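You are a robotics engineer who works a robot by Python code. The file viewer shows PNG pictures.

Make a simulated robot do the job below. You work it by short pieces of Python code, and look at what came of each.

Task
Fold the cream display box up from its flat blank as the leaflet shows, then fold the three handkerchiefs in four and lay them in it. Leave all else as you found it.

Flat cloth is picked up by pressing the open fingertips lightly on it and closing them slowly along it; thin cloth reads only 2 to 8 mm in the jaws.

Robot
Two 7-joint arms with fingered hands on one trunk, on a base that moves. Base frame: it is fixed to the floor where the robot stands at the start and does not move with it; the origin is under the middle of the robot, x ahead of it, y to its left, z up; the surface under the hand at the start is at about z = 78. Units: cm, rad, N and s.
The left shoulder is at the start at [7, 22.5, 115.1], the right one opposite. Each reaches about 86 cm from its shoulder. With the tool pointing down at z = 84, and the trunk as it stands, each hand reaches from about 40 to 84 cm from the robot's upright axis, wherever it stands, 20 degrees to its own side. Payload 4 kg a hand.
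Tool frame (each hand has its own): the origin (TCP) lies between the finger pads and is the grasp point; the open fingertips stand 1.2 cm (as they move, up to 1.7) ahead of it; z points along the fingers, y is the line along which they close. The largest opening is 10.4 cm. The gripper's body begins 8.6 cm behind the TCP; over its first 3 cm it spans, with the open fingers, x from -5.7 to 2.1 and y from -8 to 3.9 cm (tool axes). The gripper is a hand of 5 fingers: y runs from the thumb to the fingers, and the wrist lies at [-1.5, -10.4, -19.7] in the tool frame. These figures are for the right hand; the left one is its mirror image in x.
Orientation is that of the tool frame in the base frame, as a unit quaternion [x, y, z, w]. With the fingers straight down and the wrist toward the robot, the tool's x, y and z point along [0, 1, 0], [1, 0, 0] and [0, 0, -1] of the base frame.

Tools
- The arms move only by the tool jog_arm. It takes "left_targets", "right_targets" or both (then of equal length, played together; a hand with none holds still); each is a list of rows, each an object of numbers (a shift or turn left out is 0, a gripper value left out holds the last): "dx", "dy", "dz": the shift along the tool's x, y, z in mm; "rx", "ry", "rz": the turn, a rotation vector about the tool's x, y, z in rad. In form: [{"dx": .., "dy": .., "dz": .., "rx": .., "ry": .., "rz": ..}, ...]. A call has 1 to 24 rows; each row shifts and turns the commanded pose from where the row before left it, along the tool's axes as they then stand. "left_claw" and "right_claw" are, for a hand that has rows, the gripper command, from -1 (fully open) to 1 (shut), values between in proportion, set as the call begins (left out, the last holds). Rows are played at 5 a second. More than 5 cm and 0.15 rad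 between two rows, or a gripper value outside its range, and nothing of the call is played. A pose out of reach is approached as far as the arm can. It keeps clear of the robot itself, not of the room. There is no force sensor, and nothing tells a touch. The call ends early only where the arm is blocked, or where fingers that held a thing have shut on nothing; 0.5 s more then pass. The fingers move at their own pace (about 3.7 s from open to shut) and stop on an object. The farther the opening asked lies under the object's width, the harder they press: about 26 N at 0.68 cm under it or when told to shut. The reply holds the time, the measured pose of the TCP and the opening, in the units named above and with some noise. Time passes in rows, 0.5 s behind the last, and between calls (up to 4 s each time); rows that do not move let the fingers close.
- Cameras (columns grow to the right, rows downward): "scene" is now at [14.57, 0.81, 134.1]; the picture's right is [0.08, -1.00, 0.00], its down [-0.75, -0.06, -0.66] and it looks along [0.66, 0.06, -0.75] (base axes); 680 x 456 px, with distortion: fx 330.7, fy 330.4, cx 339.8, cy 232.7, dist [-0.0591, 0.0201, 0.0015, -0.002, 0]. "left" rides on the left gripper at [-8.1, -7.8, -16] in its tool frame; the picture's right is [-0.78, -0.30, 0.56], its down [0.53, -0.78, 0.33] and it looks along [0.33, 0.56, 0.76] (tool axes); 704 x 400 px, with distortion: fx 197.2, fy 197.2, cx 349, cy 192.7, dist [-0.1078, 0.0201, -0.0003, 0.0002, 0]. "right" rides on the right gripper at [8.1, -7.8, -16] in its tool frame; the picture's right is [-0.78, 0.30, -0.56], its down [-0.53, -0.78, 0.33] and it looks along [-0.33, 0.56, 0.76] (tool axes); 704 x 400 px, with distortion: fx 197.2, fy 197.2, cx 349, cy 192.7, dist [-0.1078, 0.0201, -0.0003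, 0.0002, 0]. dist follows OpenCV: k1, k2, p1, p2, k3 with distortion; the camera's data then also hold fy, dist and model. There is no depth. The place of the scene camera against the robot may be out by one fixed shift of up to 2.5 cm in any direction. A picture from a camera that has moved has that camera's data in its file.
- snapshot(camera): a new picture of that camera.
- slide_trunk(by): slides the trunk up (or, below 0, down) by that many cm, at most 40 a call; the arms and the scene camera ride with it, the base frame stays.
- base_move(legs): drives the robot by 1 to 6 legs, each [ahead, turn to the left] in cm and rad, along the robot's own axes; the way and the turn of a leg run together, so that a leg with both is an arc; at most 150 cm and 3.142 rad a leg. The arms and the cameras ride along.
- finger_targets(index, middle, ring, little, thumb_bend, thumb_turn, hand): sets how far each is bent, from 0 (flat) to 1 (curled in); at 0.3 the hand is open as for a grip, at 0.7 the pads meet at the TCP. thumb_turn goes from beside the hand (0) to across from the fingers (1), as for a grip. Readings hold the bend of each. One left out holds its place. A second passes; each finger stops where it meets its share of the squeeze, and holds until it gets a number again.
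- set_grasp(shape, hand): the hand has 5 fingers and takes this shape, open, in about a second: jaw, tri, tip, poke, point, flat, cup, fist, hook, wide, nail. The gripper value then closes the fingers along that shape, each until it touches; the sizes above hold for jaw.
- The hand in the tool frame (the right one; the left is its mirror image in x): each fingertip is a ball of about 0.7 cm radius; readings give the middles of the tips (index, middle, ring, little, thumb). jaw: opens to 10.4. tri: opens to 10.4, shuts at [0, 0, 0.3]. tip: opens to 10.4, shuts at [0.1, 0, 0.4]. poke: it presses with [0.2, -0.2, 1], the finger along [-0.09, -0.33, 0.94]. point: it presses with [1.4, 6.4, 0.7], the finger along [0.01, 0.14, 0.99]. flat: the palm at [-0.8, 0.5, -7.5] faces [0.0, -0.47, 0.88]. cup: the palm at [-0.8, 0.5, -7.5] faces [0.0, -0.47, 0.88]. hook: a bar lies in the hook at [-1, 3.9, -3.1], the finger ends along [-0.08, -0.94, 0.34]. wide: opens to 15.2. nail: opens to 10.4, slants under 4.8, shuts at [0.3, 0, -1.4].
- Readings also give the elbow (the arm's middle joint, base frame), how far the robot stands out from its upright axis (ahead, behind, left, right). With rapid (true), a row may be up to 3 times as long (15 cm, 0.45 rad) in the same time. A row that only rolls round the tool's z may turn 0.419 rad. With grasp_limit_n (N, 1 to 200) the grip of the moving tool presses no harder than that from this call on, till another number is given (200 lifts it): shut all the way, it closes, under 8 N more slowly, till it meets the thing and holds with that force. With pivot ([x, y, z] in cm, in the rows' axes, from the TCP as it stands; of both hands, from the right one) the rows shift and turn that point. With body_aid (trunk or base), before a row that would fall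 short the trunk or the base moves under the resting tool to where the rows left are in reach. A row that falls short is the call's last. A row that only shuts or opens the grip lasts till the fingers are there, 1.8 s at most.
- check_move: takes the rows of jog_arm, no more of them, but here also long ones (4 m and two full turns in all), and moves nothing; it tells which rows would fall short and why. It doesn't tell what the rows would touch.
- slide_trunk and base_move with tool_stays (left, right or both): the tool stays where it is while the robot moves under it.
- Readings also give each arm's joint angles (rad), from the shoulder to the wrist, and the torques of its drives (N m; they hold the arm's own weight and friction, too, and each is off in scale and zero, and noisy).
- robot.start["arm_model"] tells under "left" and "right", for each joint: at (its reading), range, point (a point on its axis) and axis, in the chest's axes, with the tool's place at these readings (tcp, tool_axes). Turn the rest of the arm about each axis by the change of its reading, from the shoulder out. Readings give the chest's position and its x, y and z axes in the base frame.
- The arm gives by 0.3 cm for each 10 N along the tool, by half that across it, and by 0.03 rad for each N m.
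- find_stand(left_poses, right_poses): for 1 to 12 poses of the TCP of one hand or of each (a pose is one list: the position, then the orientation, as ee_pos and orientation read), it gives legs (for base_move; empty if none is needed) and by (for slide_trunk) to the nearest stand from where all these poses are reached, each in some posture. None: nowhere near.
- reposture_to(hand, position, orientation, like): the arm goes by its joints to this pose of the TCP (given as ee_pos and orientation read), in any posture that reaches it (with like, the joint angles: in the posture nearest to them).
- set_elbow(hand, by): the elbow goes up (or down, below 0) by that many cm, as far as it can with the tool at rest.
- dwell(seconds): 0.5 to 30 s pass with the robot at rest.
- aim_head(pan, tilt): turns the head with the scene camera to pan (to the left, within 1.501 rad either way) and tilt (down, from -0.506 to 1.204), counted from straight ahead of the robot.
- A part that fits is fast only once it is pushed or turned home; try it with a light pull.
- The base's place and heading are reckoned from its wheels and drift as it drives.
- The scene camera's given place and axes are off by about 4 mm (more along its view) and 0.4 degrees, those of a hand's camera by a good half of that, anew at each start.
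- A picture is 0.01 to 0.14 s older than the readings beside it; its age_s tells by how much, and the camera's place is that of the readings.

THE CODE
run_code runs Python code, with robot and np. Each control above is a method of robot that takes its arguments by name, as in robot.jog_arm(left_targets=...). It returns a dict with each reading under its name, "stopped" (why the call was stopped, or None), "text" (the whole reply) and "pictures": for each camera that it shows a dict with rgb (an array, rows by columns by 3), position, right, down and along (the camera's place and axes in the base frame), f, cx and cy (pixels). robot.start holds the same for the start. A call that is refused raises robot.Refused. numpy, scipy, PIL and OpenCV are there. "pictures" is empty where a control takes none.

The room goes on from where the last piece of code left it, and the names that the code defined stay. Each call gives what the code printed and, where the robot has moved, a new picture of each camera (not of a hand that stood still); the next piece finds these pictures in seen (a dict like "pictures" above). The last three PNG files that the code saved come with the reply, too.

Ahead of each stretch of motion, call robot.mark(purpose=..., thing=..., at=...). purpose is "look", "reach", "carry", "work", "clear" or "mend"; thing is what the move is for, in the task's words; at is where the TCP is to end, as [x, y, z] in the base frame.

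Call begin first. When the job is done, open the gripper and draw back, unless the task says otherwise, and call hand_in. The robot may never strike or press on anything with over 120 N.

Request:
begin()

```text
The code runs in /workdir/runs/start0.
time: 0.0
left_ee_pos: [55.46, 22.98, 95.41]
left_orientation: [0.707, 0.707, 0.0, 0.0]
left_width: 10.37
left_shape: jaw
left_bend: [0.3, 0.3, 0.3, 0.3, 0.3, 0.97]
left_fingertips: [[-0.58, 5.79, 0.28], [1.04, 5.87, 0.36], [2.84, 5.99, 0.08], [4.34, 5.66, -1.84], [0.02, -5.93, 0.18]]
left_joint angles: [0.798, 0.703, -0.545, 1.997, 0.681, -1.7, 0.684]
left_joint torques: [13.19, 4.47, 6.28, 3.36, -0.35, 0.7, 0.13]
left_elbow: [26.7, 43.0, 98.3]
right_ee_pos: [49.2, -15.21, 92.52]
right_orientation: [0.707, 0.707, 0.0, 0.0]
right_width: 10.37
right_shape: jaw
right_bend: [0.3, 0.3, 0.3, 0.3, 0.3, 0.97]
right_fingertips: [[0.54, 5.83, 0.35], [-1.08, 5.89, 0.39], [-2.76, 5.83, 0.04], [-4.26, 5.72, -1.89], [0.01, -5.88, 0.2]]
right_joint angles: [0.93, 0.74, -0.935, 2.208, 0.663, -1.709, 1.093]
right_joint torques: [15.79, 4.46, 5.76, 1.57, -0.91, 0.52, -0.16]
right_elbow: [28.1, -43.6, 100.9]
trunk travel left (down, up): [-64.6, 29.4]
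robot x, y, heading: [0.08, 0.03, 0.0]
stands out: [63.0, 27.0, 51.0, 51.0]
chest position: [0.02, -0.0, 115.14]
chest axes: [[1.0, 0.0, -0.0002], [0.0, 1.0, 0.0], [0.0002, 0.0, 1.0]]
head pan, tilt: [0.084, 0.845]
at 0 s; pictures: scene, right, left
```

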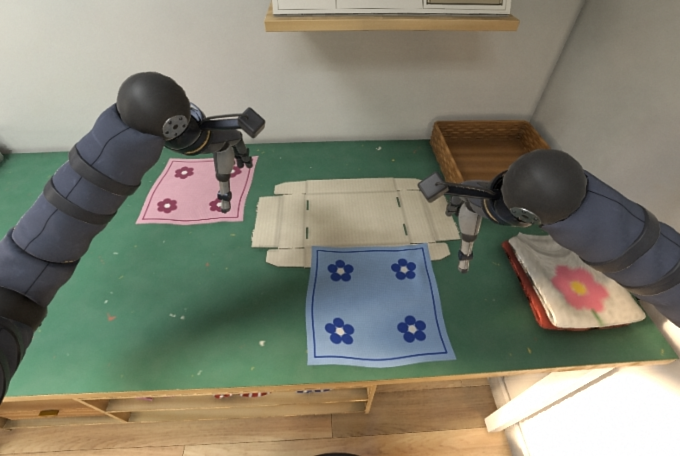

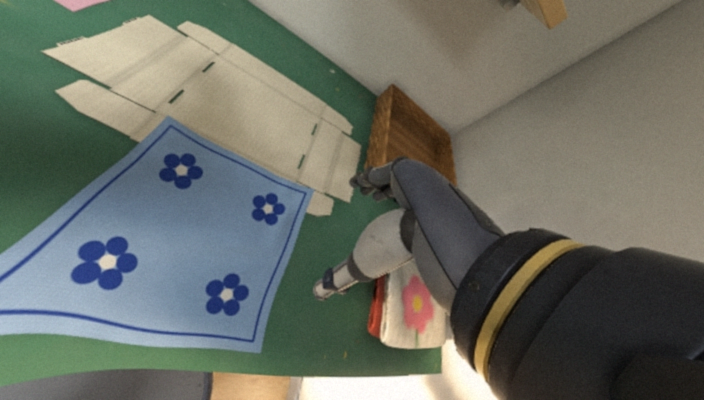

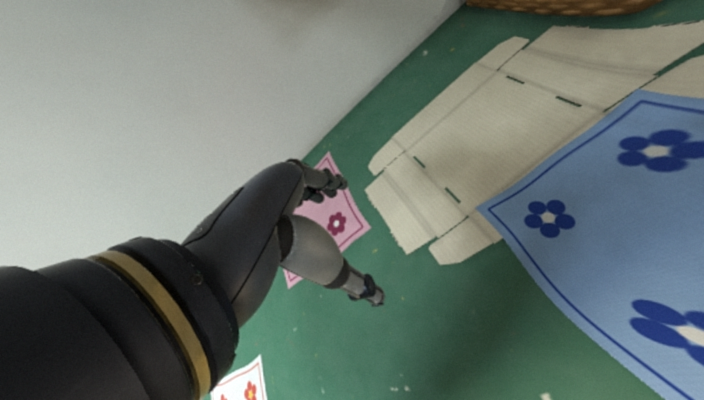

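```python
from PIL import Image
import cv2, json
print(robot.start.keys())
print(robot.start["arm_model"])
for k,v in robot.start["pictures"].items():
    print(k,{a:(b if a!='rgb' else b.shape) for a,b in v.items()})
P0=robot.start["pictures"]
def up(img,name,s=2,box=None):
    im=Image.fromarray(img)
    if box: im=im.crop(box)
    im=im.resize((int(im.width*s),int(im.height*s)),Image.LANCZOS); im.save(name)
up(P0['scene']['rgb'],'s0.png',2.5)
robot.mark(purpose="look",thing="leaflet",at=[49.2,-15.2,92.5])
r=robot.aim_head(pan=-0.1,tilt=0.15)
print(r['text'])
print(r.keys())
```

```text
dict_keys(['stopped', 'text', 'time', 'left_ee_pos', 'left_orientation', 'left_width', 'left_shape', 'left_bend', 'left_fingertips', 'left_joint angles', 'left_joint torques', 'left_elbow', 'right_ee_pos', 'right_orientation', 'right_width', 'right_shape', 'right_bend', 'right_fingertips', 'right_joint angles', 'right_joint torques', 'right_elbow', 'trunk travel left (down, up)', 'robot x, y, heading', 'stands out', 'chest position', 'chest axes', 'head pan, tilt', 'pictures', 'arm_model'])
{'left': {'at': [0.79674, 0.70302, -0.54402, 1.99701, 0.68103, -1.6996, 0.68434], 'range': [[-1.15192, 2.96706], [-0.40143, 2.56563], [-2.56563, 2.56563], [0.03491, 2.51327], [-2.86234, 2.86234], [-2.00713, 2.00713], [-3.00197, 3.00197]], 'point': [[6.98, 15.5, 0.01], [6.98, 22.5, 0.01], [12.38, 28.9, -5.27], [26.66, 43.04, -16.83], [33.67, 37.68, -11.88], [44.99, 24.46, 0.02], [48.3, 24.47, -4.37]], 'axis': [[0.0, -1.0, 0.0], [0.6989, 0.0, 0.7153], [-0.5456, -0.6466, 0.5331], [0.034, -0.6527, -0.7568], [-0.5368, 0.6268, -0.5647], [-0.5044, -0.775, -0.3808], [-0.6017, -0.0008, 0.7987]], 'slides': [False, False, False, False, False, False, False], 'tcp': [55.43, 22.98, -19.71], 'tool_axes': [[-0.0006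, 1.0, 0.0005], [1.0, 0.0006, -0.0001], [-0.0001, 0.0005, -1.0]]}, 'right': {'at': [0.93026, 0.74037, -0.93567, 2.20854, 0.66357, -1.70885, 1.09223], 'range': [[-1.15192, 2.96706], [-0.40143, 2.56563], [-2.56563, 2.56563], [0.03491, 2.51327], [-2.86234, 2.86234], [-2.00713, 2.00713], [-3.00197, 3.00197]], 'point': [[6.98, -15.5, 0.01], [6.98, -22.5, 0.01], [12.84, -29.18, -4.36], [28.1, -43.57, -14.25], [32.79, -35.23, -10.97], [38.74, -16.7, -2.87], [42.04, -16.7, -7.26]], 'axis': [[0.0, -1.0, 0.0], [-0.5975, 0.0, -0.8018], [0.592, -0.6745, -0.4412], [0.1602, -0.438, 0.8846], [0.2822, 0.8791, 0.3842], [0.7088, -0.4609, 0.534], [0.6015, -0.0006, -0.7989]], 'slides': [False, False, False, False, False, False, False], 'tcp': [49.17, -15.21, -22.6], 'tool_axes': [[0.0008, 1.0, -0.0001], [1.0, -0.0008, -0.0004], [-0.0004, -0.0001, -1.0]]}}
scene {'position': array([ 14.57,   0.81, 134.1 ]), 'right': array([ 0.0844, -0.9964,  0.    ]), 'down': array([-0.7457, -0.0632, -0.6632]), 'along': array([ 0.6609,  0.056 , -0.7484]), 'f': 330.7, 'cx': 339.8, 'cy': 232.7, 'fy': 330.4, 'dist': array([-0.0591,  0.0201,  0.0015, -0.002 ,  0.    ]), 'model': 'radial', 'age_s': 0.057, 'rgb': (456, 680, 3)}
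right {'position': array([ 41.48,  -7.19, 108.49]), 'right': array([ 0.2954, -0.7763,  0.557 ]), 'down': array([-0.7782, -0.5336, -0.3311]), 'along': array([ 0.5542, -0.3357, -0.7617]), 'f': 197.2, 'cx': 349.0, 'cy': 192.7, 'fy': 197.2, 'dist': array([-0.1078,  0.0201, -0.0003,  0.0002,  0.    ]), 'model': 'radial', 'age_s': 0.038, 'rgb': (400, 704, 3)}
left {'position': array([ 47.68,  14.87, 111.4 ]), 'right': array([-0.2969, -0.7761, -0.5563]), 'down': array([-0.7769,  0.5351, -0.3319]), 'along': array([ 0.5553,  0.3336, -0.7618]), 'f': 197.2, 'cx': 349.0, 'cy': 192.7, 'fy': 197.2, 'dist': array([-0.1078,  0.0201, -0.0003,  0.0002,  0.    ]), 'model': 'radial', 'age_s': 0.043, 'rgb': (400, 704, 3)}
time: 1.5
left_ee_pos: [55.46, 22.98, 95.41]
left_orientation: [0.707, 0.707, 0.0, 0.0]
left_width: 10.37
left_shape: jaw
left_bend: [0.3, 0.3, 0.3, 0.3, 0.3, 0.97]
left_fingertips: [[-0.58, 5.79, 0.28], [1.04, 5.87, 0.36], [2.84, 5.99, 0.08], [4.34, 5.66, -1.84], [0.02, -5.93, 0.18]]
left_joint angles: [0.798, 0.703, -0.545, 1.997, 0.681, -1.7, 0.684]
left_joint torques: [13.14, 4.37, 6.2, 3.32, -0.4, 0.67, 0.15]
left_elbow: [26.7, 43.0, 98.3]
right_ee_pos: [49.2, -15.21, 92.52]
right_orientation: [0.707, 0.707, 0.0, 0.0]
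right_width: 10.37
right_shape: jaw
right_bend: [0.3, 0.3, 0.3, 0.3, 0.3, 0.97]
right_fingertips: [[0.54, 5.83, 0.35], [-1.08, 5.89, 0.39], [-2.76, 5.83, 0.04], [-4.26, 5.72, -1.89], [0.01, -5.88, 0.2]]
right_joint angles: [0.93, 0.74, -0.935, 2.208, 0.663, -1.709, 1.093]
right_joint torques: [15.98, 4.47, 5.9, 1.73, -0.91, 0.46, -0.17]
right_elbow: [28.1, -43.6, 100.9]
trunk travel left (down, up): [-64.6, 29.4]
robot x, y, heading: [0.08, 0.03, 0.0]
stands out: [63.0, 27.0, 51.0, 51.0]
chest position: [0.02, -0.0, 115.14]
chest axes: [[1.0, 0.0, -0.0002], [0.0, 1.0, 0.0], [0.0002, 0.0, 1.0]]
head pan, tilt: [-0.099, 0.152]
dict_keys(['stopped', 'text', 'time', 'left_ee_pos', 'left_orientation', 'left_width', 'left_shape', 'left_bend', 'left_fingertips', 'left_joint angles', 'left_joint torques', 'left_elbow', 'right_ee_pos', 'right_orientation', 'right_width', 'right_shape', 'right_bend', 'right_fingertips', 'right_joint angles', 'right_joint torques', 'right_elbow', 'trunk travel left (down, up)', 'robot x, y, heading', 'stands out', 'chest position', 'chest axes', 'head pan, tilt', 'pictures'])
at 1 s; pictures: scene, s0.png
```

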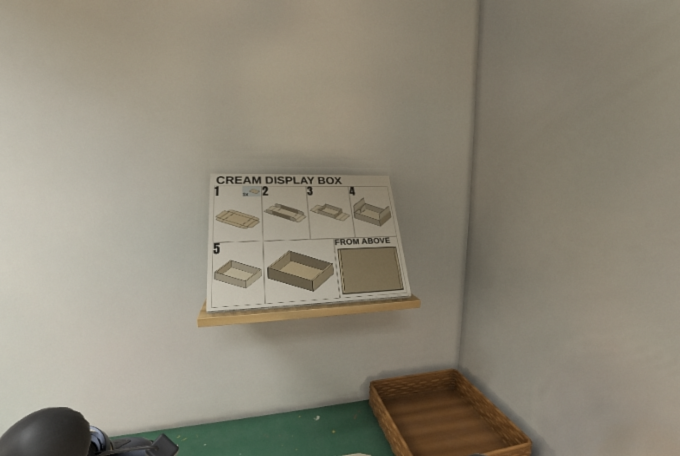

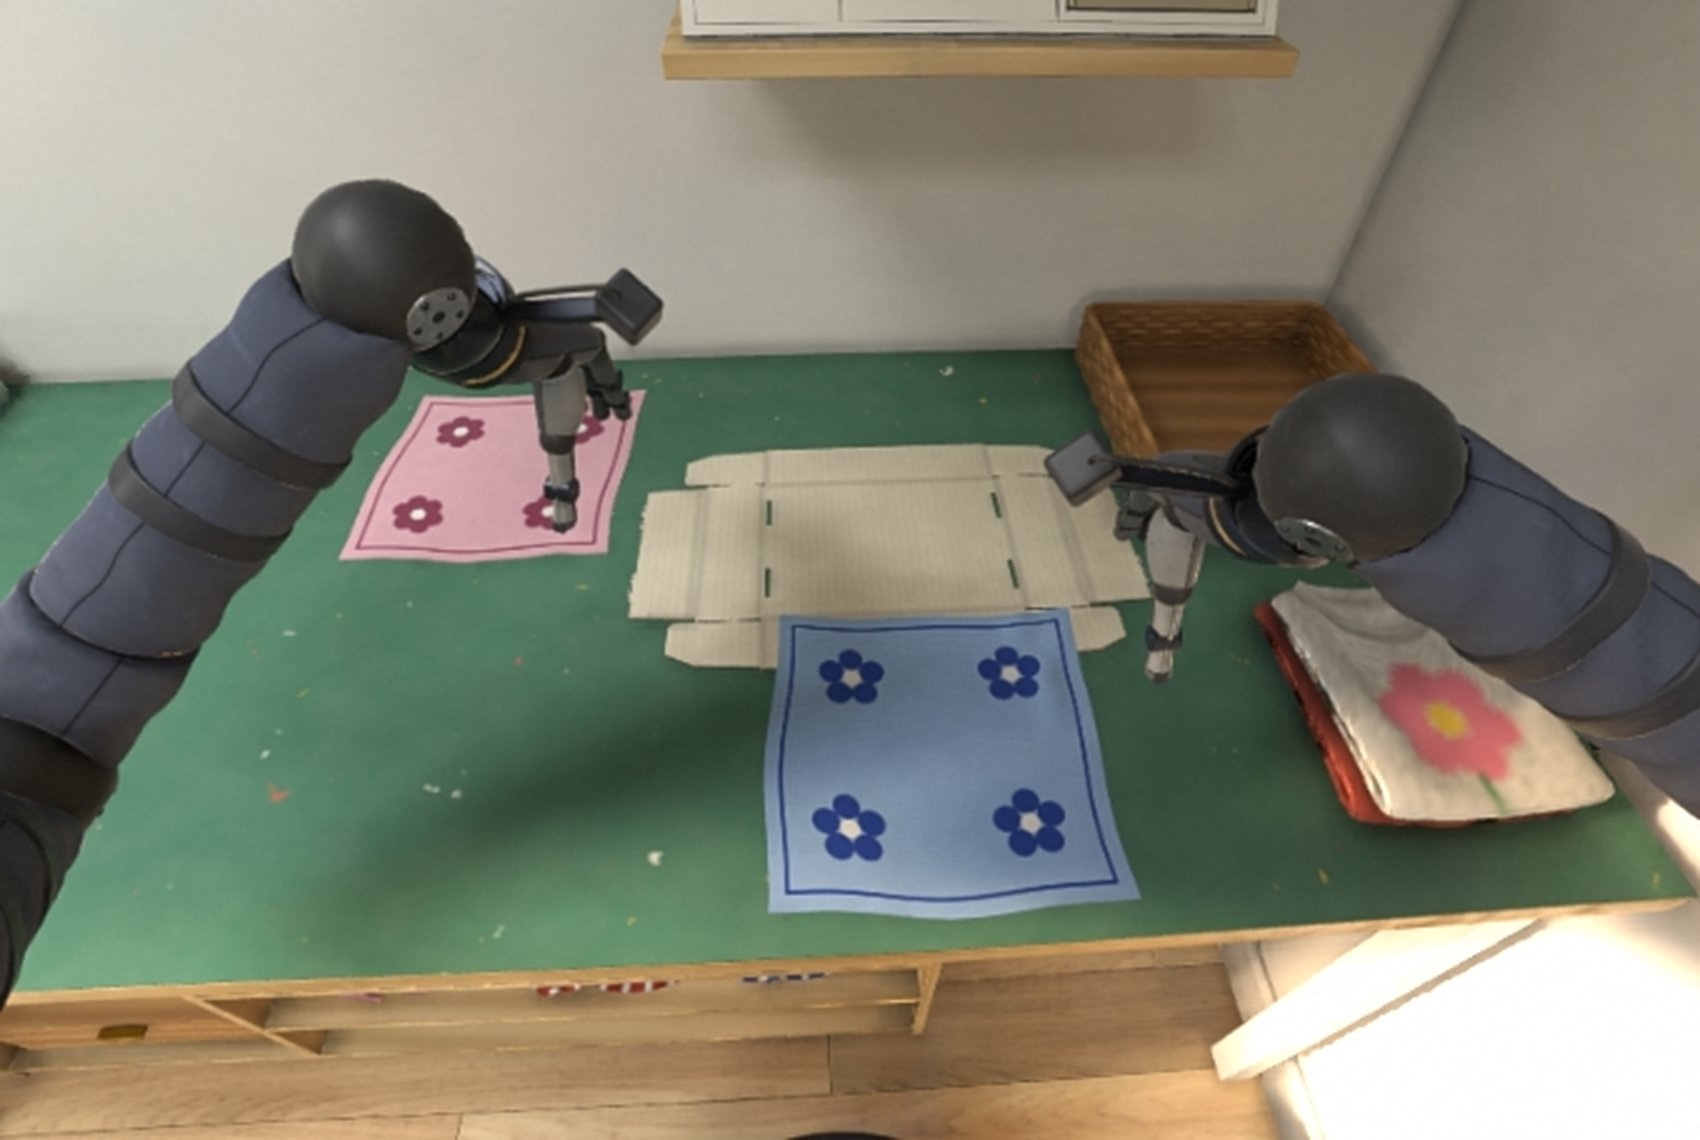

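```python
def snap(cam,n=1):
    ims=[]
    for i in range(n):
        s=robot.snapshot(camera=cam)
        p=s['pictures'][cam] if 'pictures' in s else s
        ims.append(p['rgb'].astype(float))
    p=dict(p); p['rgb']=np.clip(np.mean(ims,0)+.5,0,255).astype(np.uint8)
    return p
L=snap('scene',8)
up(L['rgb'],'leaf.png',7,(195,165,425,320))
print({a:b for a,b in L.items() if a!='rgb'})
```

```text
{'position': array([ 16.83,  -1.17, 141.86]), 'right': array([-0.0989, -0.9951,  0.    ]), 'down': array([-0.1499,  0.0149, -0.9886]), 'along': array([ 0.9838, -0.0977, -0.1506]), 'f': 330.7, 'cx': 339.8, 'cy': 232.7, 'fy': 330.4, 'dist': array([-0.0591,  0.0201,  0.0015, -0.002 ,  0.    ]), 'model': 'radial', 'age_s': 0.052}
at 1 s; pictures: leaf.png
```

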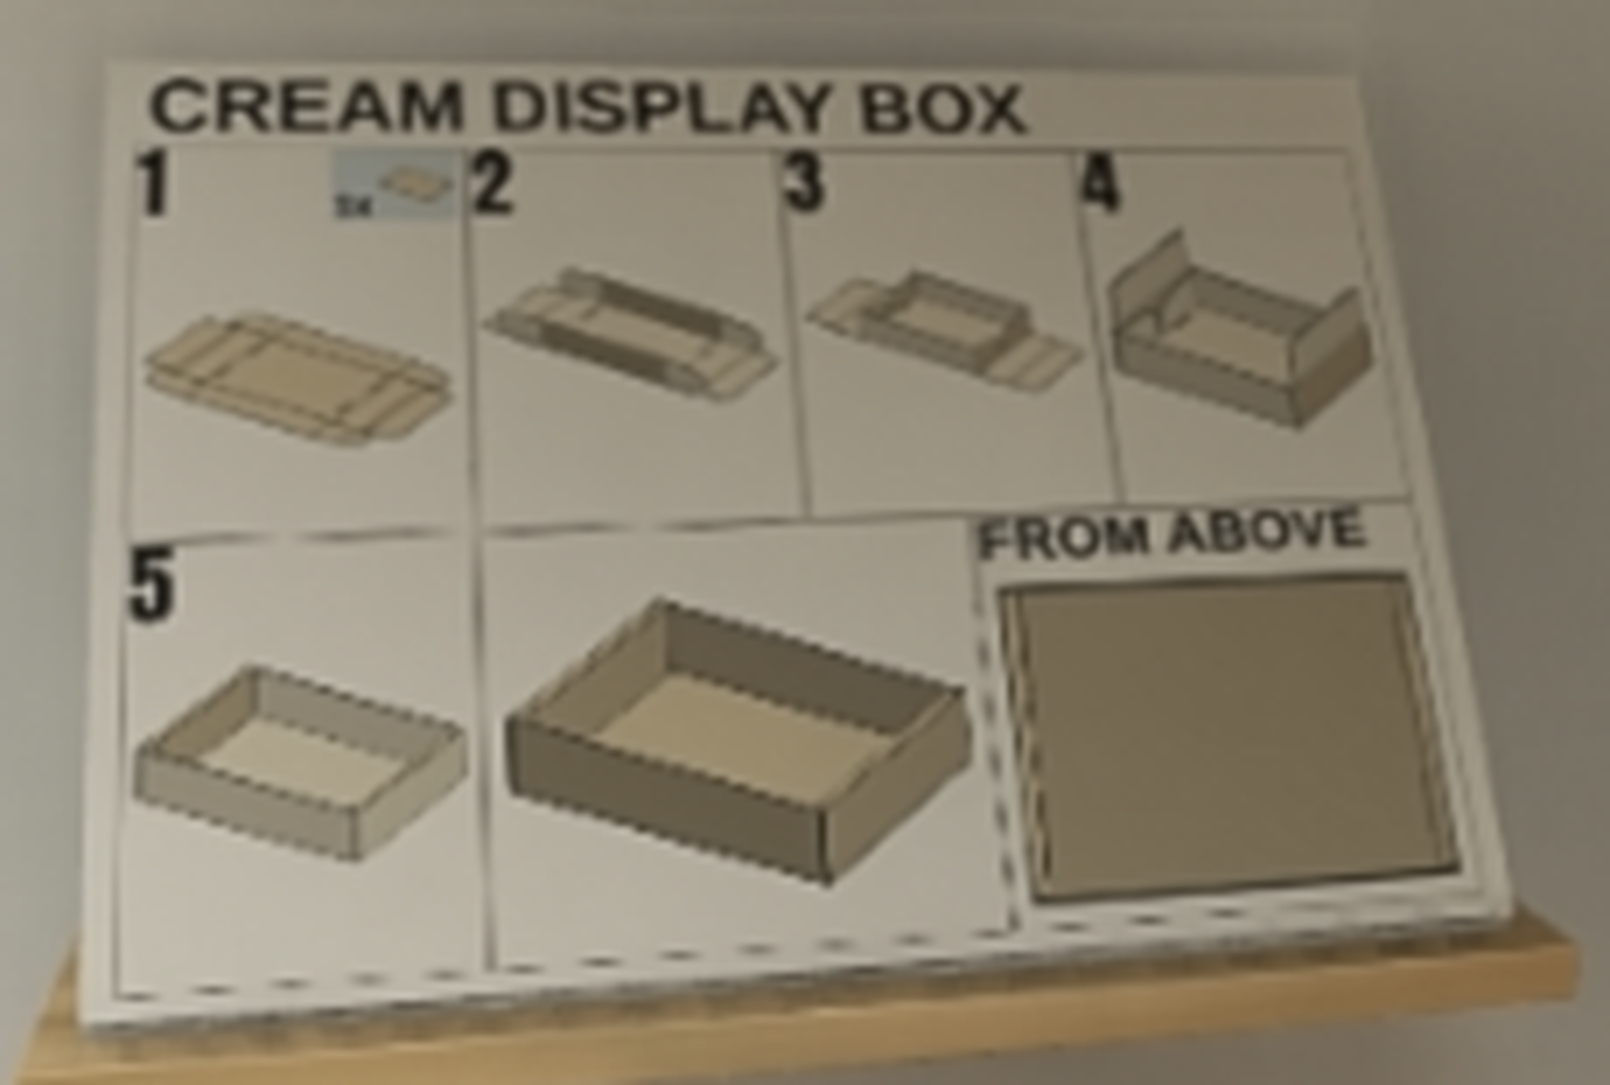

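```python
robot.mark(purpose="look",thing="handkerchiefs",at=[49.2,-15.2,92.5])
r=robot.aim_head(pan=0.75,tilt=0.85)
S1=snap('scene',6)
up(S1['rgb'],'s1.png',2.5)
print({a:b for a,b in S1.items() if a!='rgb'})
```

```text
{'position': array([ 12.02,   6.51, 134.06]), 'right': array([ 6.806e-01, -7.326e-01, -1.000e-04]), 'down': array([-0.5499, -0.5108, -0.6608]), 'along': array([ 0.4841,  0.4498, -0.7506]), 'f': 330.7, 'cx': 339.8, 'cy': 232.7, 'fy': 330.4, 'dist': array([-0.0591,  0.0201,  0.0015, -0.002 ,  0.    ]), 'model': 'radial', 'age_s': 0.056}
at 3 s; pictures: scene, s1.png
```

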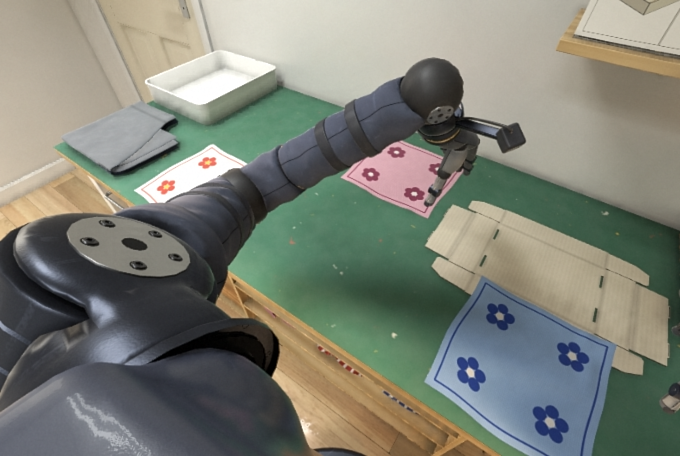

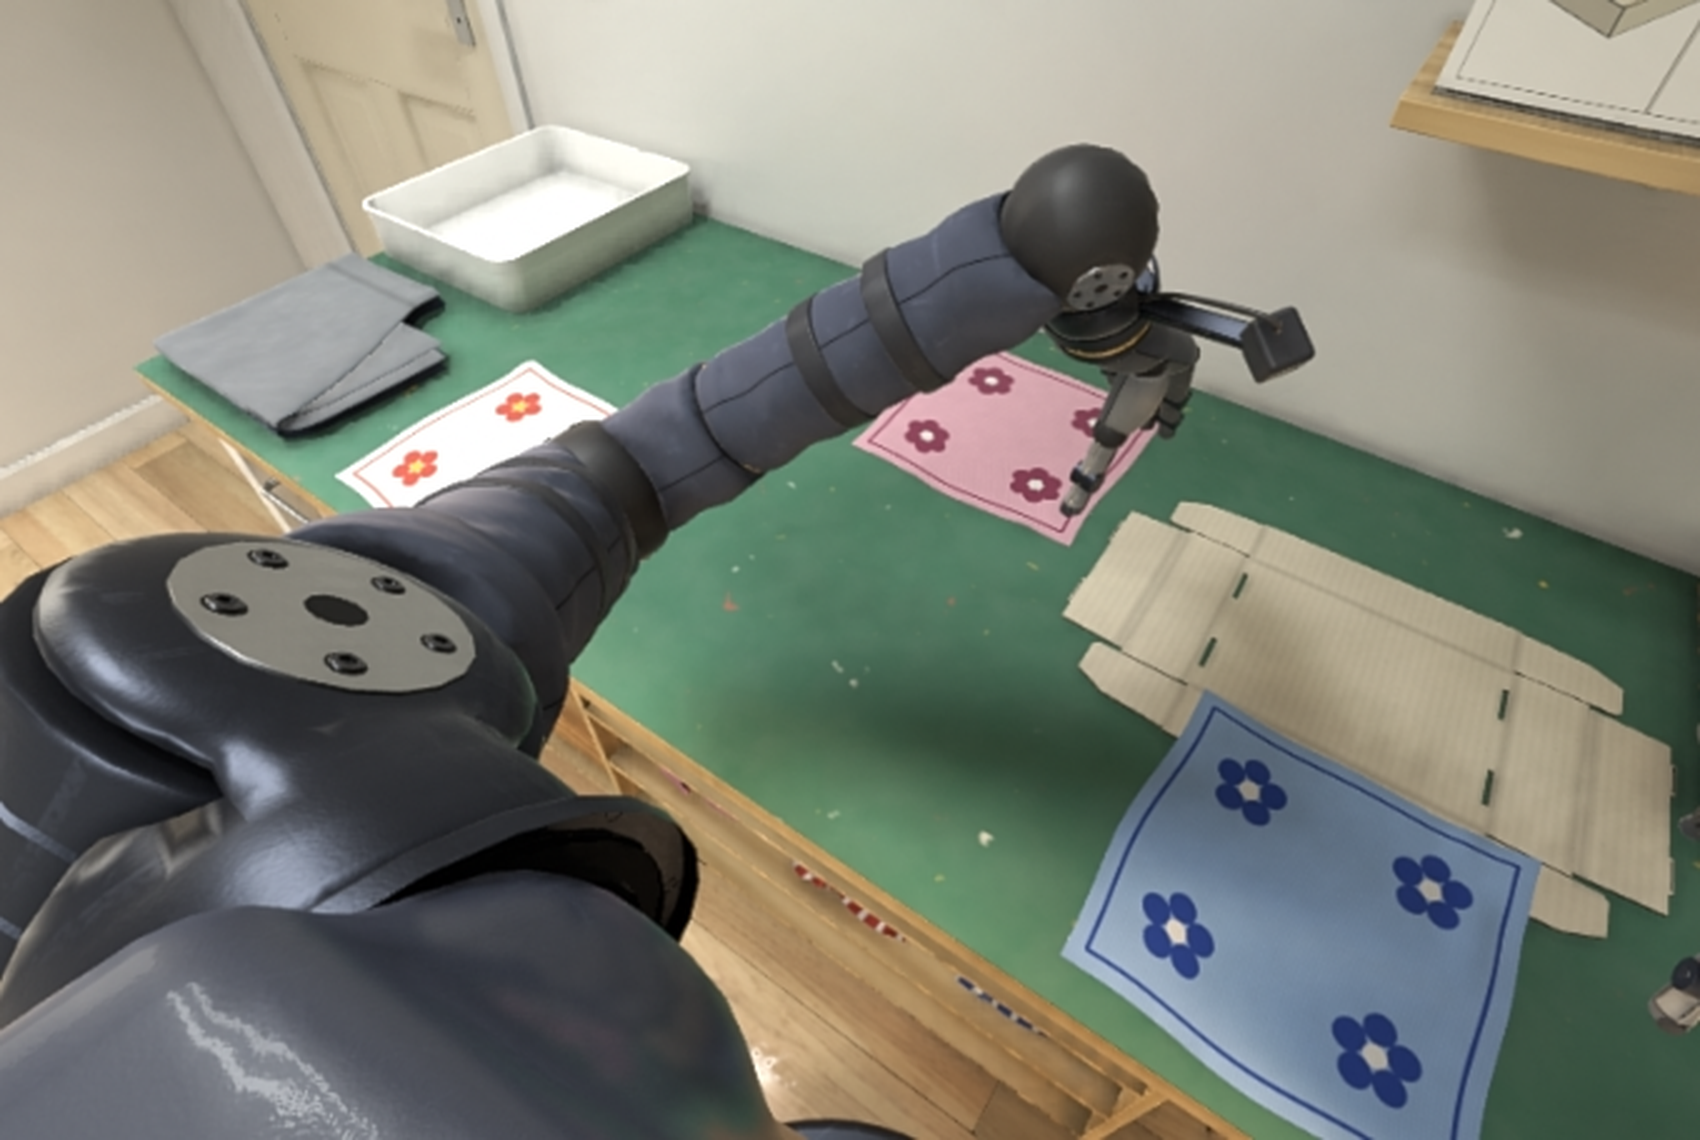

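```python
from scipy.spatial.transform import Rotation as Rot
from PIL import ImageDraw
def Kmat(p): return np.array([[p['f'],0,p['cx']],[0,p.get('fy',p['f']),p['cy']],[0,0,1.]])
def Rcam(p): return np.array([p['right'],p['down'],p['along']],float)
def proj(p,X):
    X=np.atleast_2d(np.array(X,float))
    c=(X-p['position'])@Rcam(p).T
    z=np.where(c[:,2]>1e-3,c[:,2],np.nan)
    x=c[:,0]/z;y=c[:,1]/z
    k1,k2,p1,p2,k3=p['dist']
    r2=x*x+y*y; d=1+k1*r2+k2*r2*r2+k3*r2**3
    xd=x*d+2*p1*x*y+p2*(r2+2*x*x); yd=y*d+p1*(r2+2*y*y)+2*p2*x*y
    return np.stack([xd*p['f']+p['cx'],yd*p.get('fy',p['f'])+p['cy']],1)
def ray(p,uv):
    uv=np.array(uv,float).reshape(-1,1,2)
    n=cv2.undistortPointsIter(uv,Kmat(p),np.array(p['dist'],float),None,None,(3,100,1e-9)).reshape(-1,2)
    d=np.c_[n,np.ones(len(n))]@Rcam(p)
    return d/np.linalg.norm(d,axis=1,keepdims=True)
def onz(p,uv,z):
    d=ray(p,uv); t=(z-p['position'][2])/d[:,2]
    return p['position']+d*t[:,None]
def tri(obs):
    A=np.zeros((3,3));b=np.zeros(3)
    for p,uv in obs:
        d=ray(p,uv)[0]; M=np.eye(3)-np.outer(d,d); A+=M;b+=M@p['position']
    X=np.linalg.solve(A,b)
    return X,[np.round(proj(p,X)[0]-uv,1) for p,uv in obs]
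def ortho(p,name,xr,yr,z=78,s=20,grid=5,pts=None,gain=1.0):
    # image: up=+x, left=+y
    H=int((xr[1]-xr[0])*s);W=int((yr[1]-yr[0])*s)
    xs=xr[1]-(np.arange(H)+.5)/s; ys=yr[1]-(np.arange(W)+.5)/s
    XX,YY=np.meshgrid(xs,ys,indexing='ij')
    uv=proj(p,np.stack([XX.ravel(),YY.ravel(),np.full(XX.size,z)],1)); uv=np.nan_to_num(uv,nan=-10).astype(np.float32)
    im=cv2.remap(p['rgb'],uv[:,0].reshape(H,W),uv[:,1].reshape(H,W),cv2.INTER_CUBIC)
    raw=im.copy()
    im=Image.fromarray(np.clip(im*gain,0,255).astype(np.uint8));d=ImageDraw.Draw(im)
    if grid:
        for x in np.arange(np.ceil(xr[0]/grid)*grid,xr[1]+.01,grid):
            v=(xr[1]-x)*s; d.text((2,v-11),f"{x:g}",fill=(255,255,0))
            for y in np.arange(np.ceil(yr[0]/grid)*grid,yr[1]+.01,grid):
                u=(yr[1]-y)*s; d.line([u-4,v,u+4,v],fill=(255,0,0)); d.line([u,v-4,u,v+4],fill=(255,0,0))
        for y in np.arange(np.ceil(yr[0]/grid)*grid,yr[1]+.01,grid):
            d.text(((yr[1]-y)*s+2,2),f"{y:g}",fill=(255,255,0))
    if pts is not None:
        for q in pts:
            u=(yr[1]-q[1])*s;v=(xr[1]-q[0])*s; d.ellipse([u-4,v-4,u+4,v+4],outline=(0,255,255))
    if name: im.save(name)
    return raw
robot.mark(purpose="look",thing="cream display box blank",at=[49.2,-15.2,92.5])
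r=robot.aim_head(pan=0.0,tilt=0.85)
S2=snap('scene',8); R0=snap('right',8); L0=snap('left',8)
ortho(S2,'o1.png',(25,90),(-40,40),z=78,s=20)
ortho(R0,'o2.png',(25,90),(-40,40),z=78,s=20)
ortho(L0,'o3.png',(25,90),(-40,40),z=78,s=20)
```

```text
at 5 s; pictures: scene, o1.png, o2.png, o3.png
```

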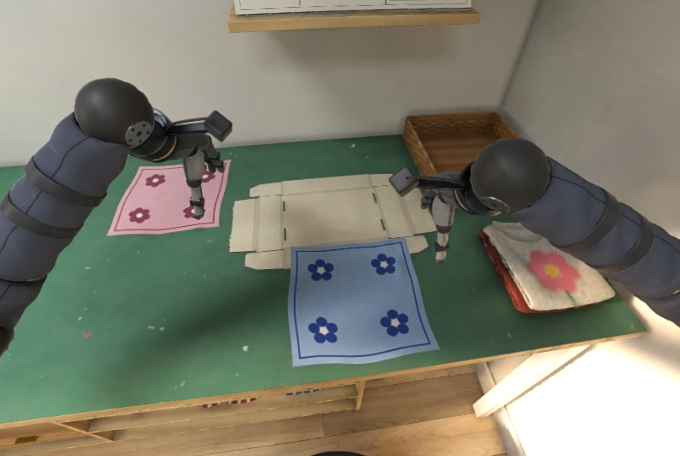

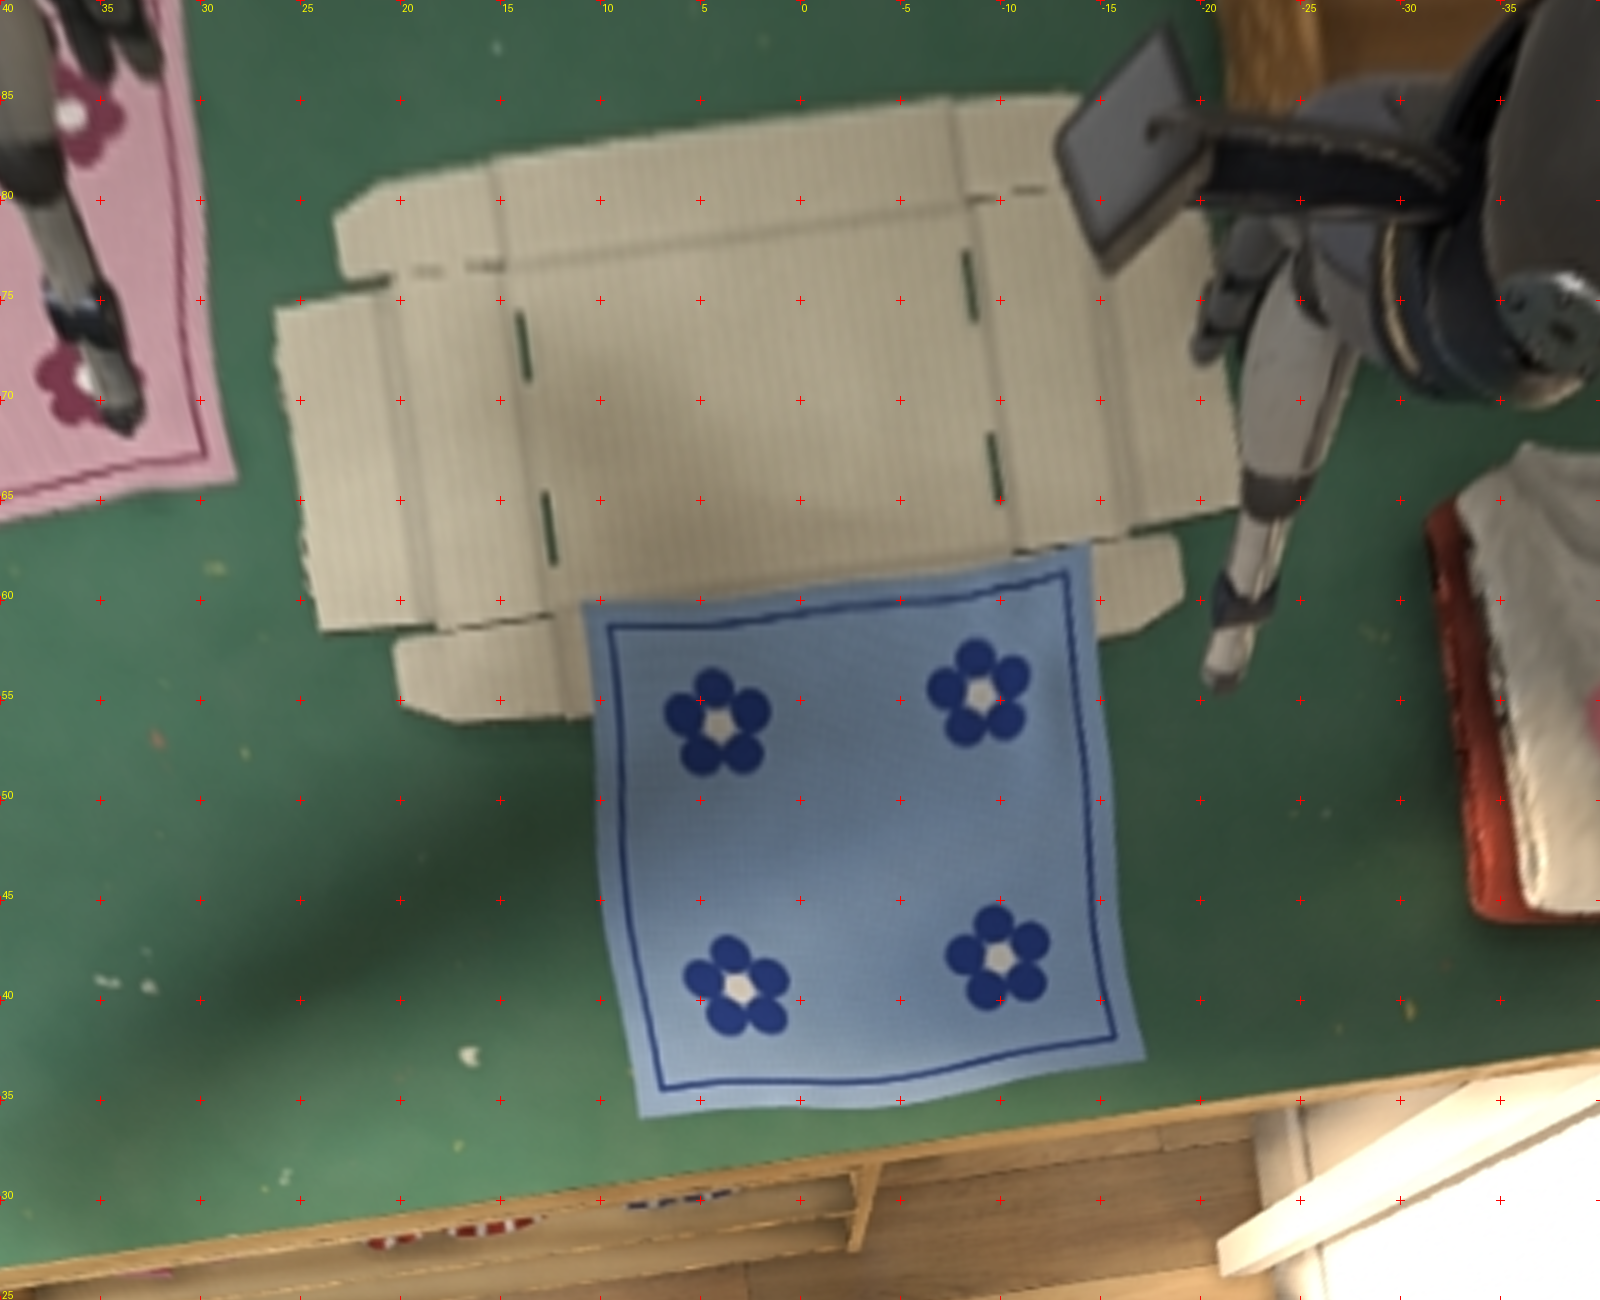

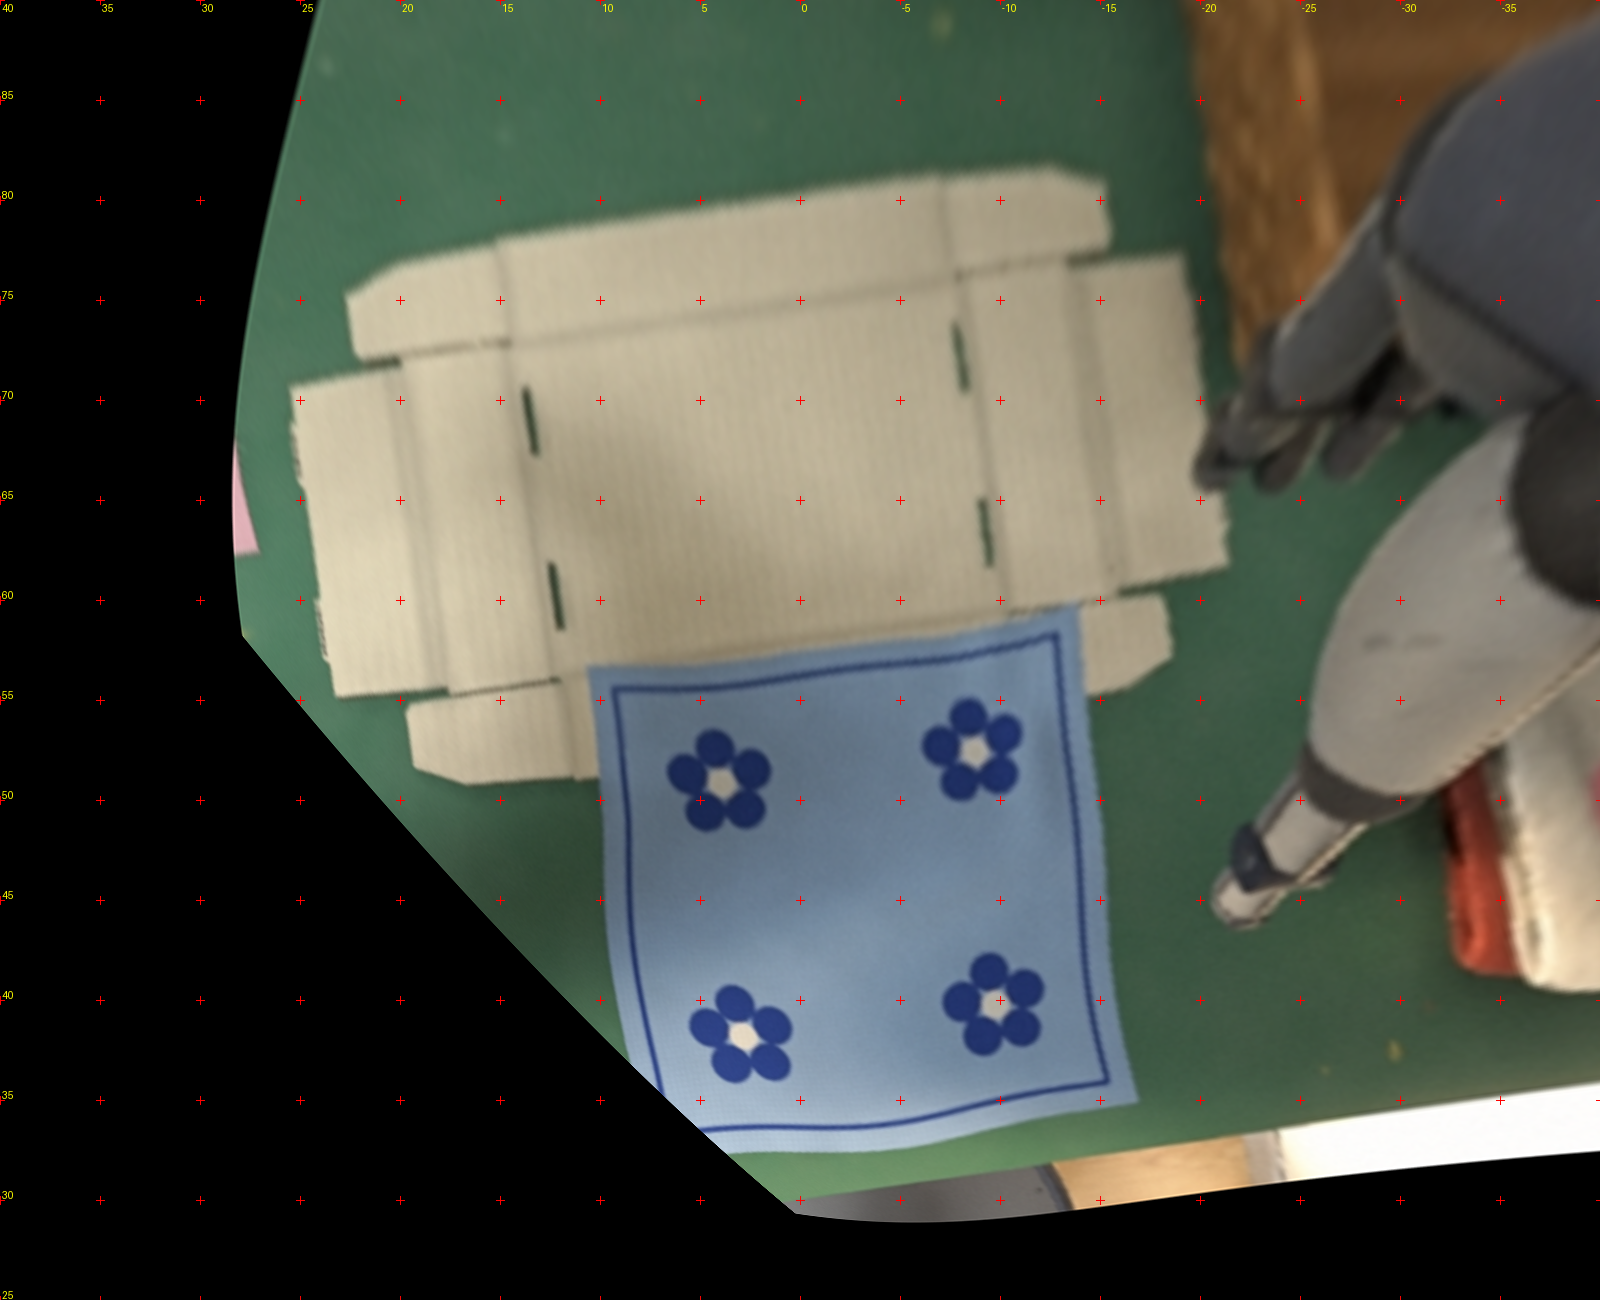

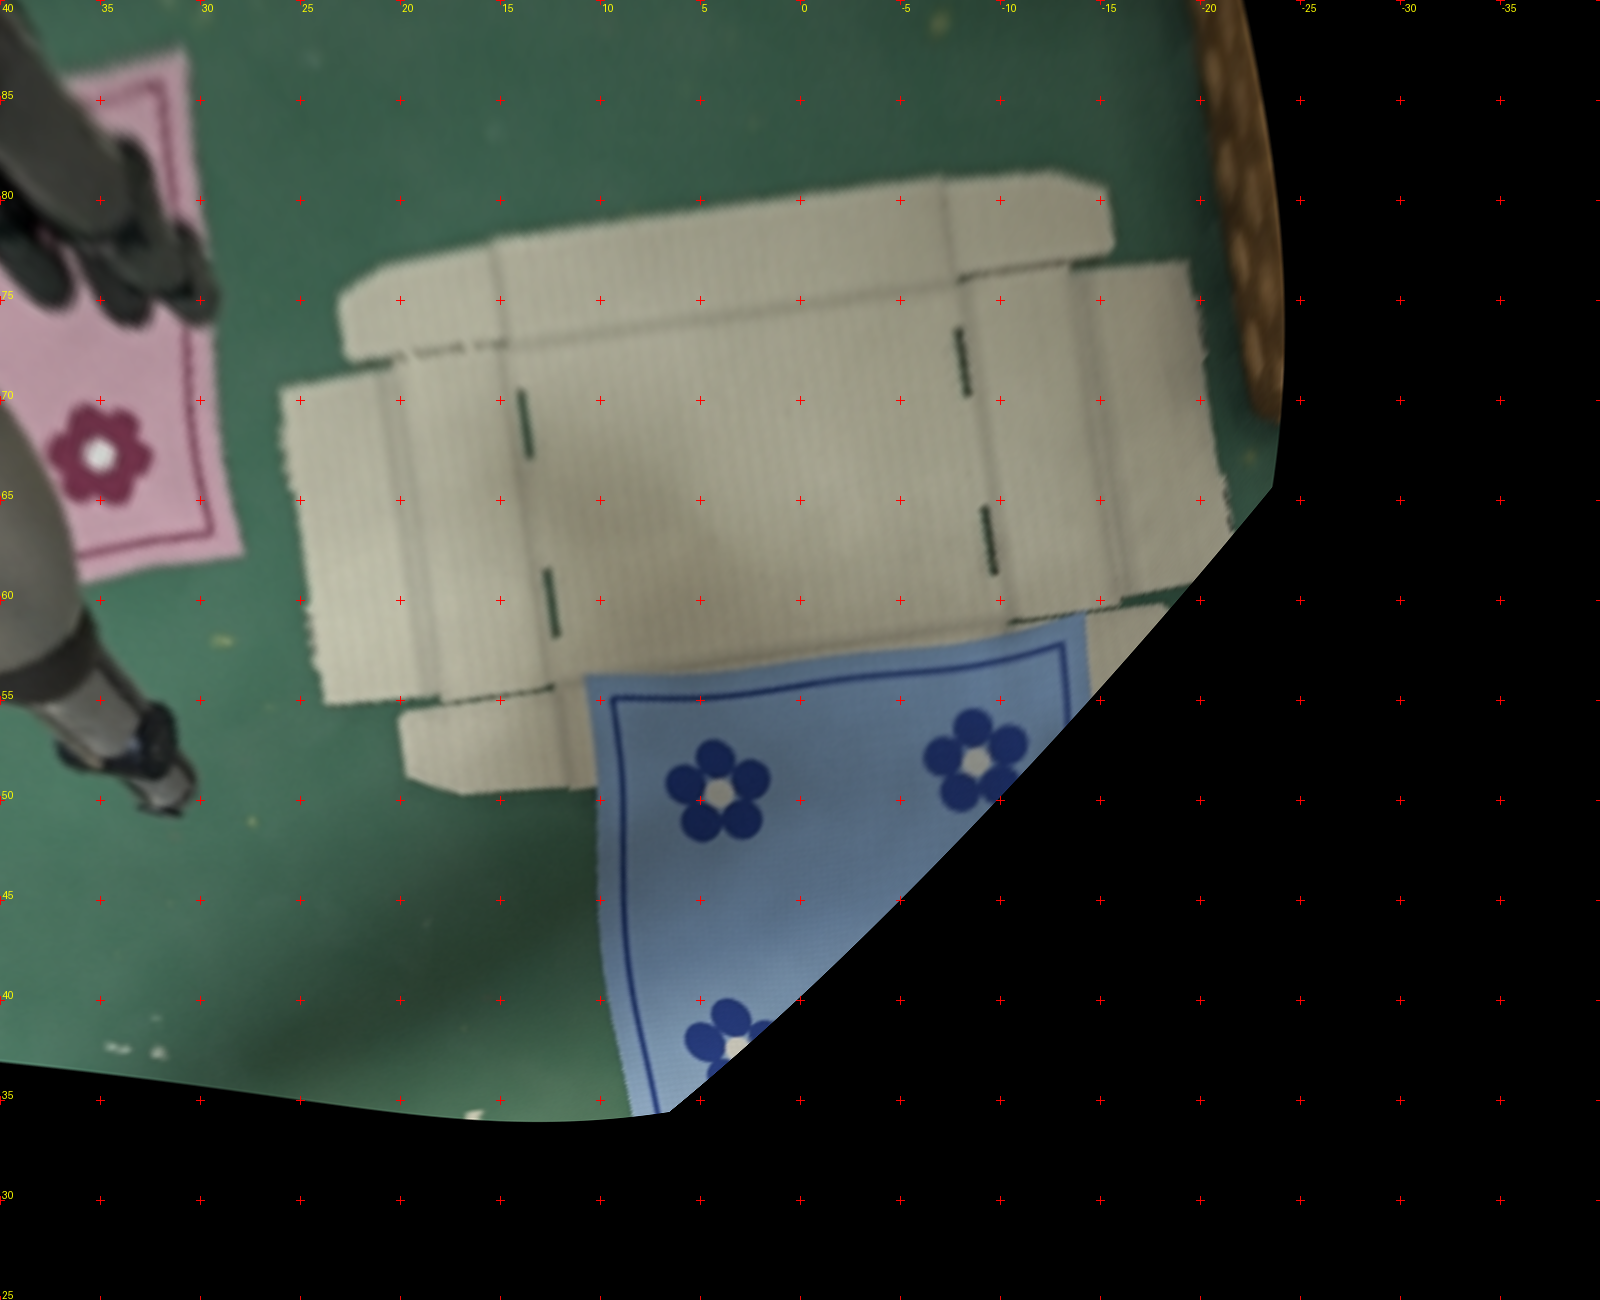

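```python
from scipy.optimize import least_squares
def o2px(p,uv,xr=(25,90),yr=(-40,40),s=20,z=78):
    return proj(p,[xr[1]-uv[1]/s,yr[1]-uv[0]/s,z])[0]
pts={'a':[(520,312),(526,388),(521,390)],'b':[(528,381),(536,456),(530,459)],'c':[(545,491),(552,564),(547,569)],'d':[(554,565),(561,630),(557,638)],
'e':[(965,251),(955,323),(958,328)],'f':[(975,322),(966,392),(968,397)],'g':[(990,433),(981,499),(984,506)],'h':[(1000,505),(990,567),(994,575)],
'fl':[(718,724),(721,783),(719,793)],'fr':[(980,694),(974,751),(977,762)],'nl':[(739,987),(743,1036),(737,1047)],'nr':[(999,958),(995,1004),None],
'sp1':[(215,568),None,(221,641)],'sp2':[(149,987),None,(159,1053)],'sp3':[(1410,1010),(1394,1051),None],'sp4':[(245,752),None,(252,821)],'sp5':[None,(940,23),(939,23)],
'c1':[(319,631),(335,696),(325,704)],'c2':[(274,309),(291,387),(280,388)],'c3':[None,(1184,254),(1189,260)],'bl':[(582,602),(587,667),(585,674)],'br':[(1090,544),(1078,606),(1086,611)],'pk':[(238,482),(259,552),(244,554)]}
cams=[S2,R0,L0]
obs={k:[None if q is None else o2px(c,q) for c,q in zip(cams,v)] for k,v in pts.items()}
for k,v in obs.items():
    if v[1] is not None and v[2] is not None:
        X,e=tri([(R0,v[1]),(L0,v[2])]); print(k,X.round(2),e)
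def adj(p,dp,dr):
    q=dict(p); q['position']=p['position']+dp
    Rm=Rot.from_rotvec(dr).as_matrix()@Rcam(p)
    q['right'],q['down'],q['along']=Rm
    return q
keys=list(obs)
def res(x):
    cs=[adj(c,x[6*i:6*i+3],x[6*i+3:6*i+6]) for i,c in enumerate(cams)]
    out=[x[0:3]/2,x[3:6]/.005,x[6:9]/.15,x[9:12]/.003,x[12:15]/.15,x[15:18]/.003]
    for j,k in enumerate(keys):
        X=x[19+3*j:22+3*j]
        for c,o in zip(cs,obs[k]):
            if o is not None: out.append((proj(c,X)[0]-o)/.5)
        h=0 if k.startswith('sp') else 0.2
        out.append([(X[2]-x[18]-h)/(0.02 if k.startswith('sp') else 0.15 if len(k)==1 else .3)])
    return np.concatenate(out)
x0=np.r_[np.zeros(18),78,np.concatenate([onz(cams[1],obs[k][1],78)[0] if obs[k][1] is not None else onz(cams[2],obs[k][2],78)[0] for k in keys])]
sol=least_squares(res,x0); x=sol.x
print(x[:18].reshape(6,3).round(4),x[18],sol.cost)
for j,k in enumerate(keys): print(k,x[19+3*j:22+3*j].round(2))
```

```text
a [70.81 13.92 77.67] [array([-0.3,  0.2]), array([-0.1, -0.4])]
b [67.39 13.45 77.62] [array([-0.5,  0.3]), array([-0.2, -0.6])]
c [61.82 12.58 77.73] [array([-0.8,  0.5]), array([-0.2, -0.8])]
d [58.36 12.07 77.85] [array([-1.3,  0.7]), array([-0.3, -1.3])]
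e [73.43 -7.73 78.32] [array([-0.2,  0.2]), array([-0.1, -0.3])]
f [70.06 -8.27 78.26] [array([-0.3,  0.2]), array([-0.1, -0.4])]
g [64.61 -8.99 78.4 ] [array([-0.4,  0.4]), array([-0.1, -0.7])]
h [61.17 -9.42 78.5 ] [array([-0.6,  0.5]), array([-0.2, -0.9])]
fl [50.58  3.98 78.07] [array([-1.7,  1.1]), array([-0.7, -1.8])]
fr [52.04 -8.6  78.52] [array([-1.2,  1. ]), array([-0.9, -1.8])]
nl [37.89  3.01 77.79] [array([-3.7,  2.3]), array([-6.2, -5.3])]
sp5 [88.95 -7.   77.93] [array([-0.,  0.]), array([-0., -0.])]
c1 [55.17 23.81 77.48] [array([-4.5, -0.1]), array([-0.3, -1.6])]
c2 [71.24 26.23 77.25] [array([-0.6,  0.3]), array([-0.1, -0.5])]
c3 [ 76.61 -18.97  78.52] [array([-0.2,  0.1]), array([-0. , -0.3])]
bl [56.48 10.69 77.98] [array([-1.1,  0.6]), array([-0.3, -1.1])]
br [ 59.25 -13.74  78.68] [array([-0.2,  0.2]), array([-0.1, -0.3])]
pk [62.9  28.15 77.02] [array([-1.8,  0. ]), array([-0.2, -0.8])]
[[-1.8837e+00  8.8600e-02 -1.2579e+00]
 [ 3.1000e-03  2.3000e-03  6.6000e-03]
 [-2.2090e-01  5.4100e-02  2.3420e-01]
 [ 0.0000e+00  2.3000e-03 -1.9000e-03]
 [ 2.3150e-01 -5.4600e-02 -2.2720e-01]
 [-8.0000e-04  1.0000e-03  7.0000e-04]] 77.96334107866991 15.280613203409317
a [70.52 13.92 78.15]
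b [67.14 13.46 78.13]
c [61.69 12.62 78.18]
d [58.29 12.14 78.17]
e [73.59 -7.66 78.21]
f [70.2  -8.18 78.17]
g [64.79 -8.94 78.21]
h [61.37 -9.42 78.22]
fl [50.62  4.13 78.18]
fr [52.14 -8.56 78.27]
nl [37.96  3.14 77.88]
nr [39.53 -9.62 77.95]
sp1 [58.17 28.79 77.96]
sp2 [37.7  31.87 77.97]
sp3 [ 37.14 -29.73  77.96]
sp4 [49.22 27.26 77.96]
sp5 [88.97 -6.89 77.96]
c1 [55.06 23.61 78.07]
c2 [70.71 25.88 78.03]
c3 [ 76.94 -19.06  78.23]
bl [56.44 10.79 78.26]
br [ 59.48 -13.83  78.31]
pk [62.51 27.71 77.86]
at 5 s; pictures: none, as the robot has not moved
```

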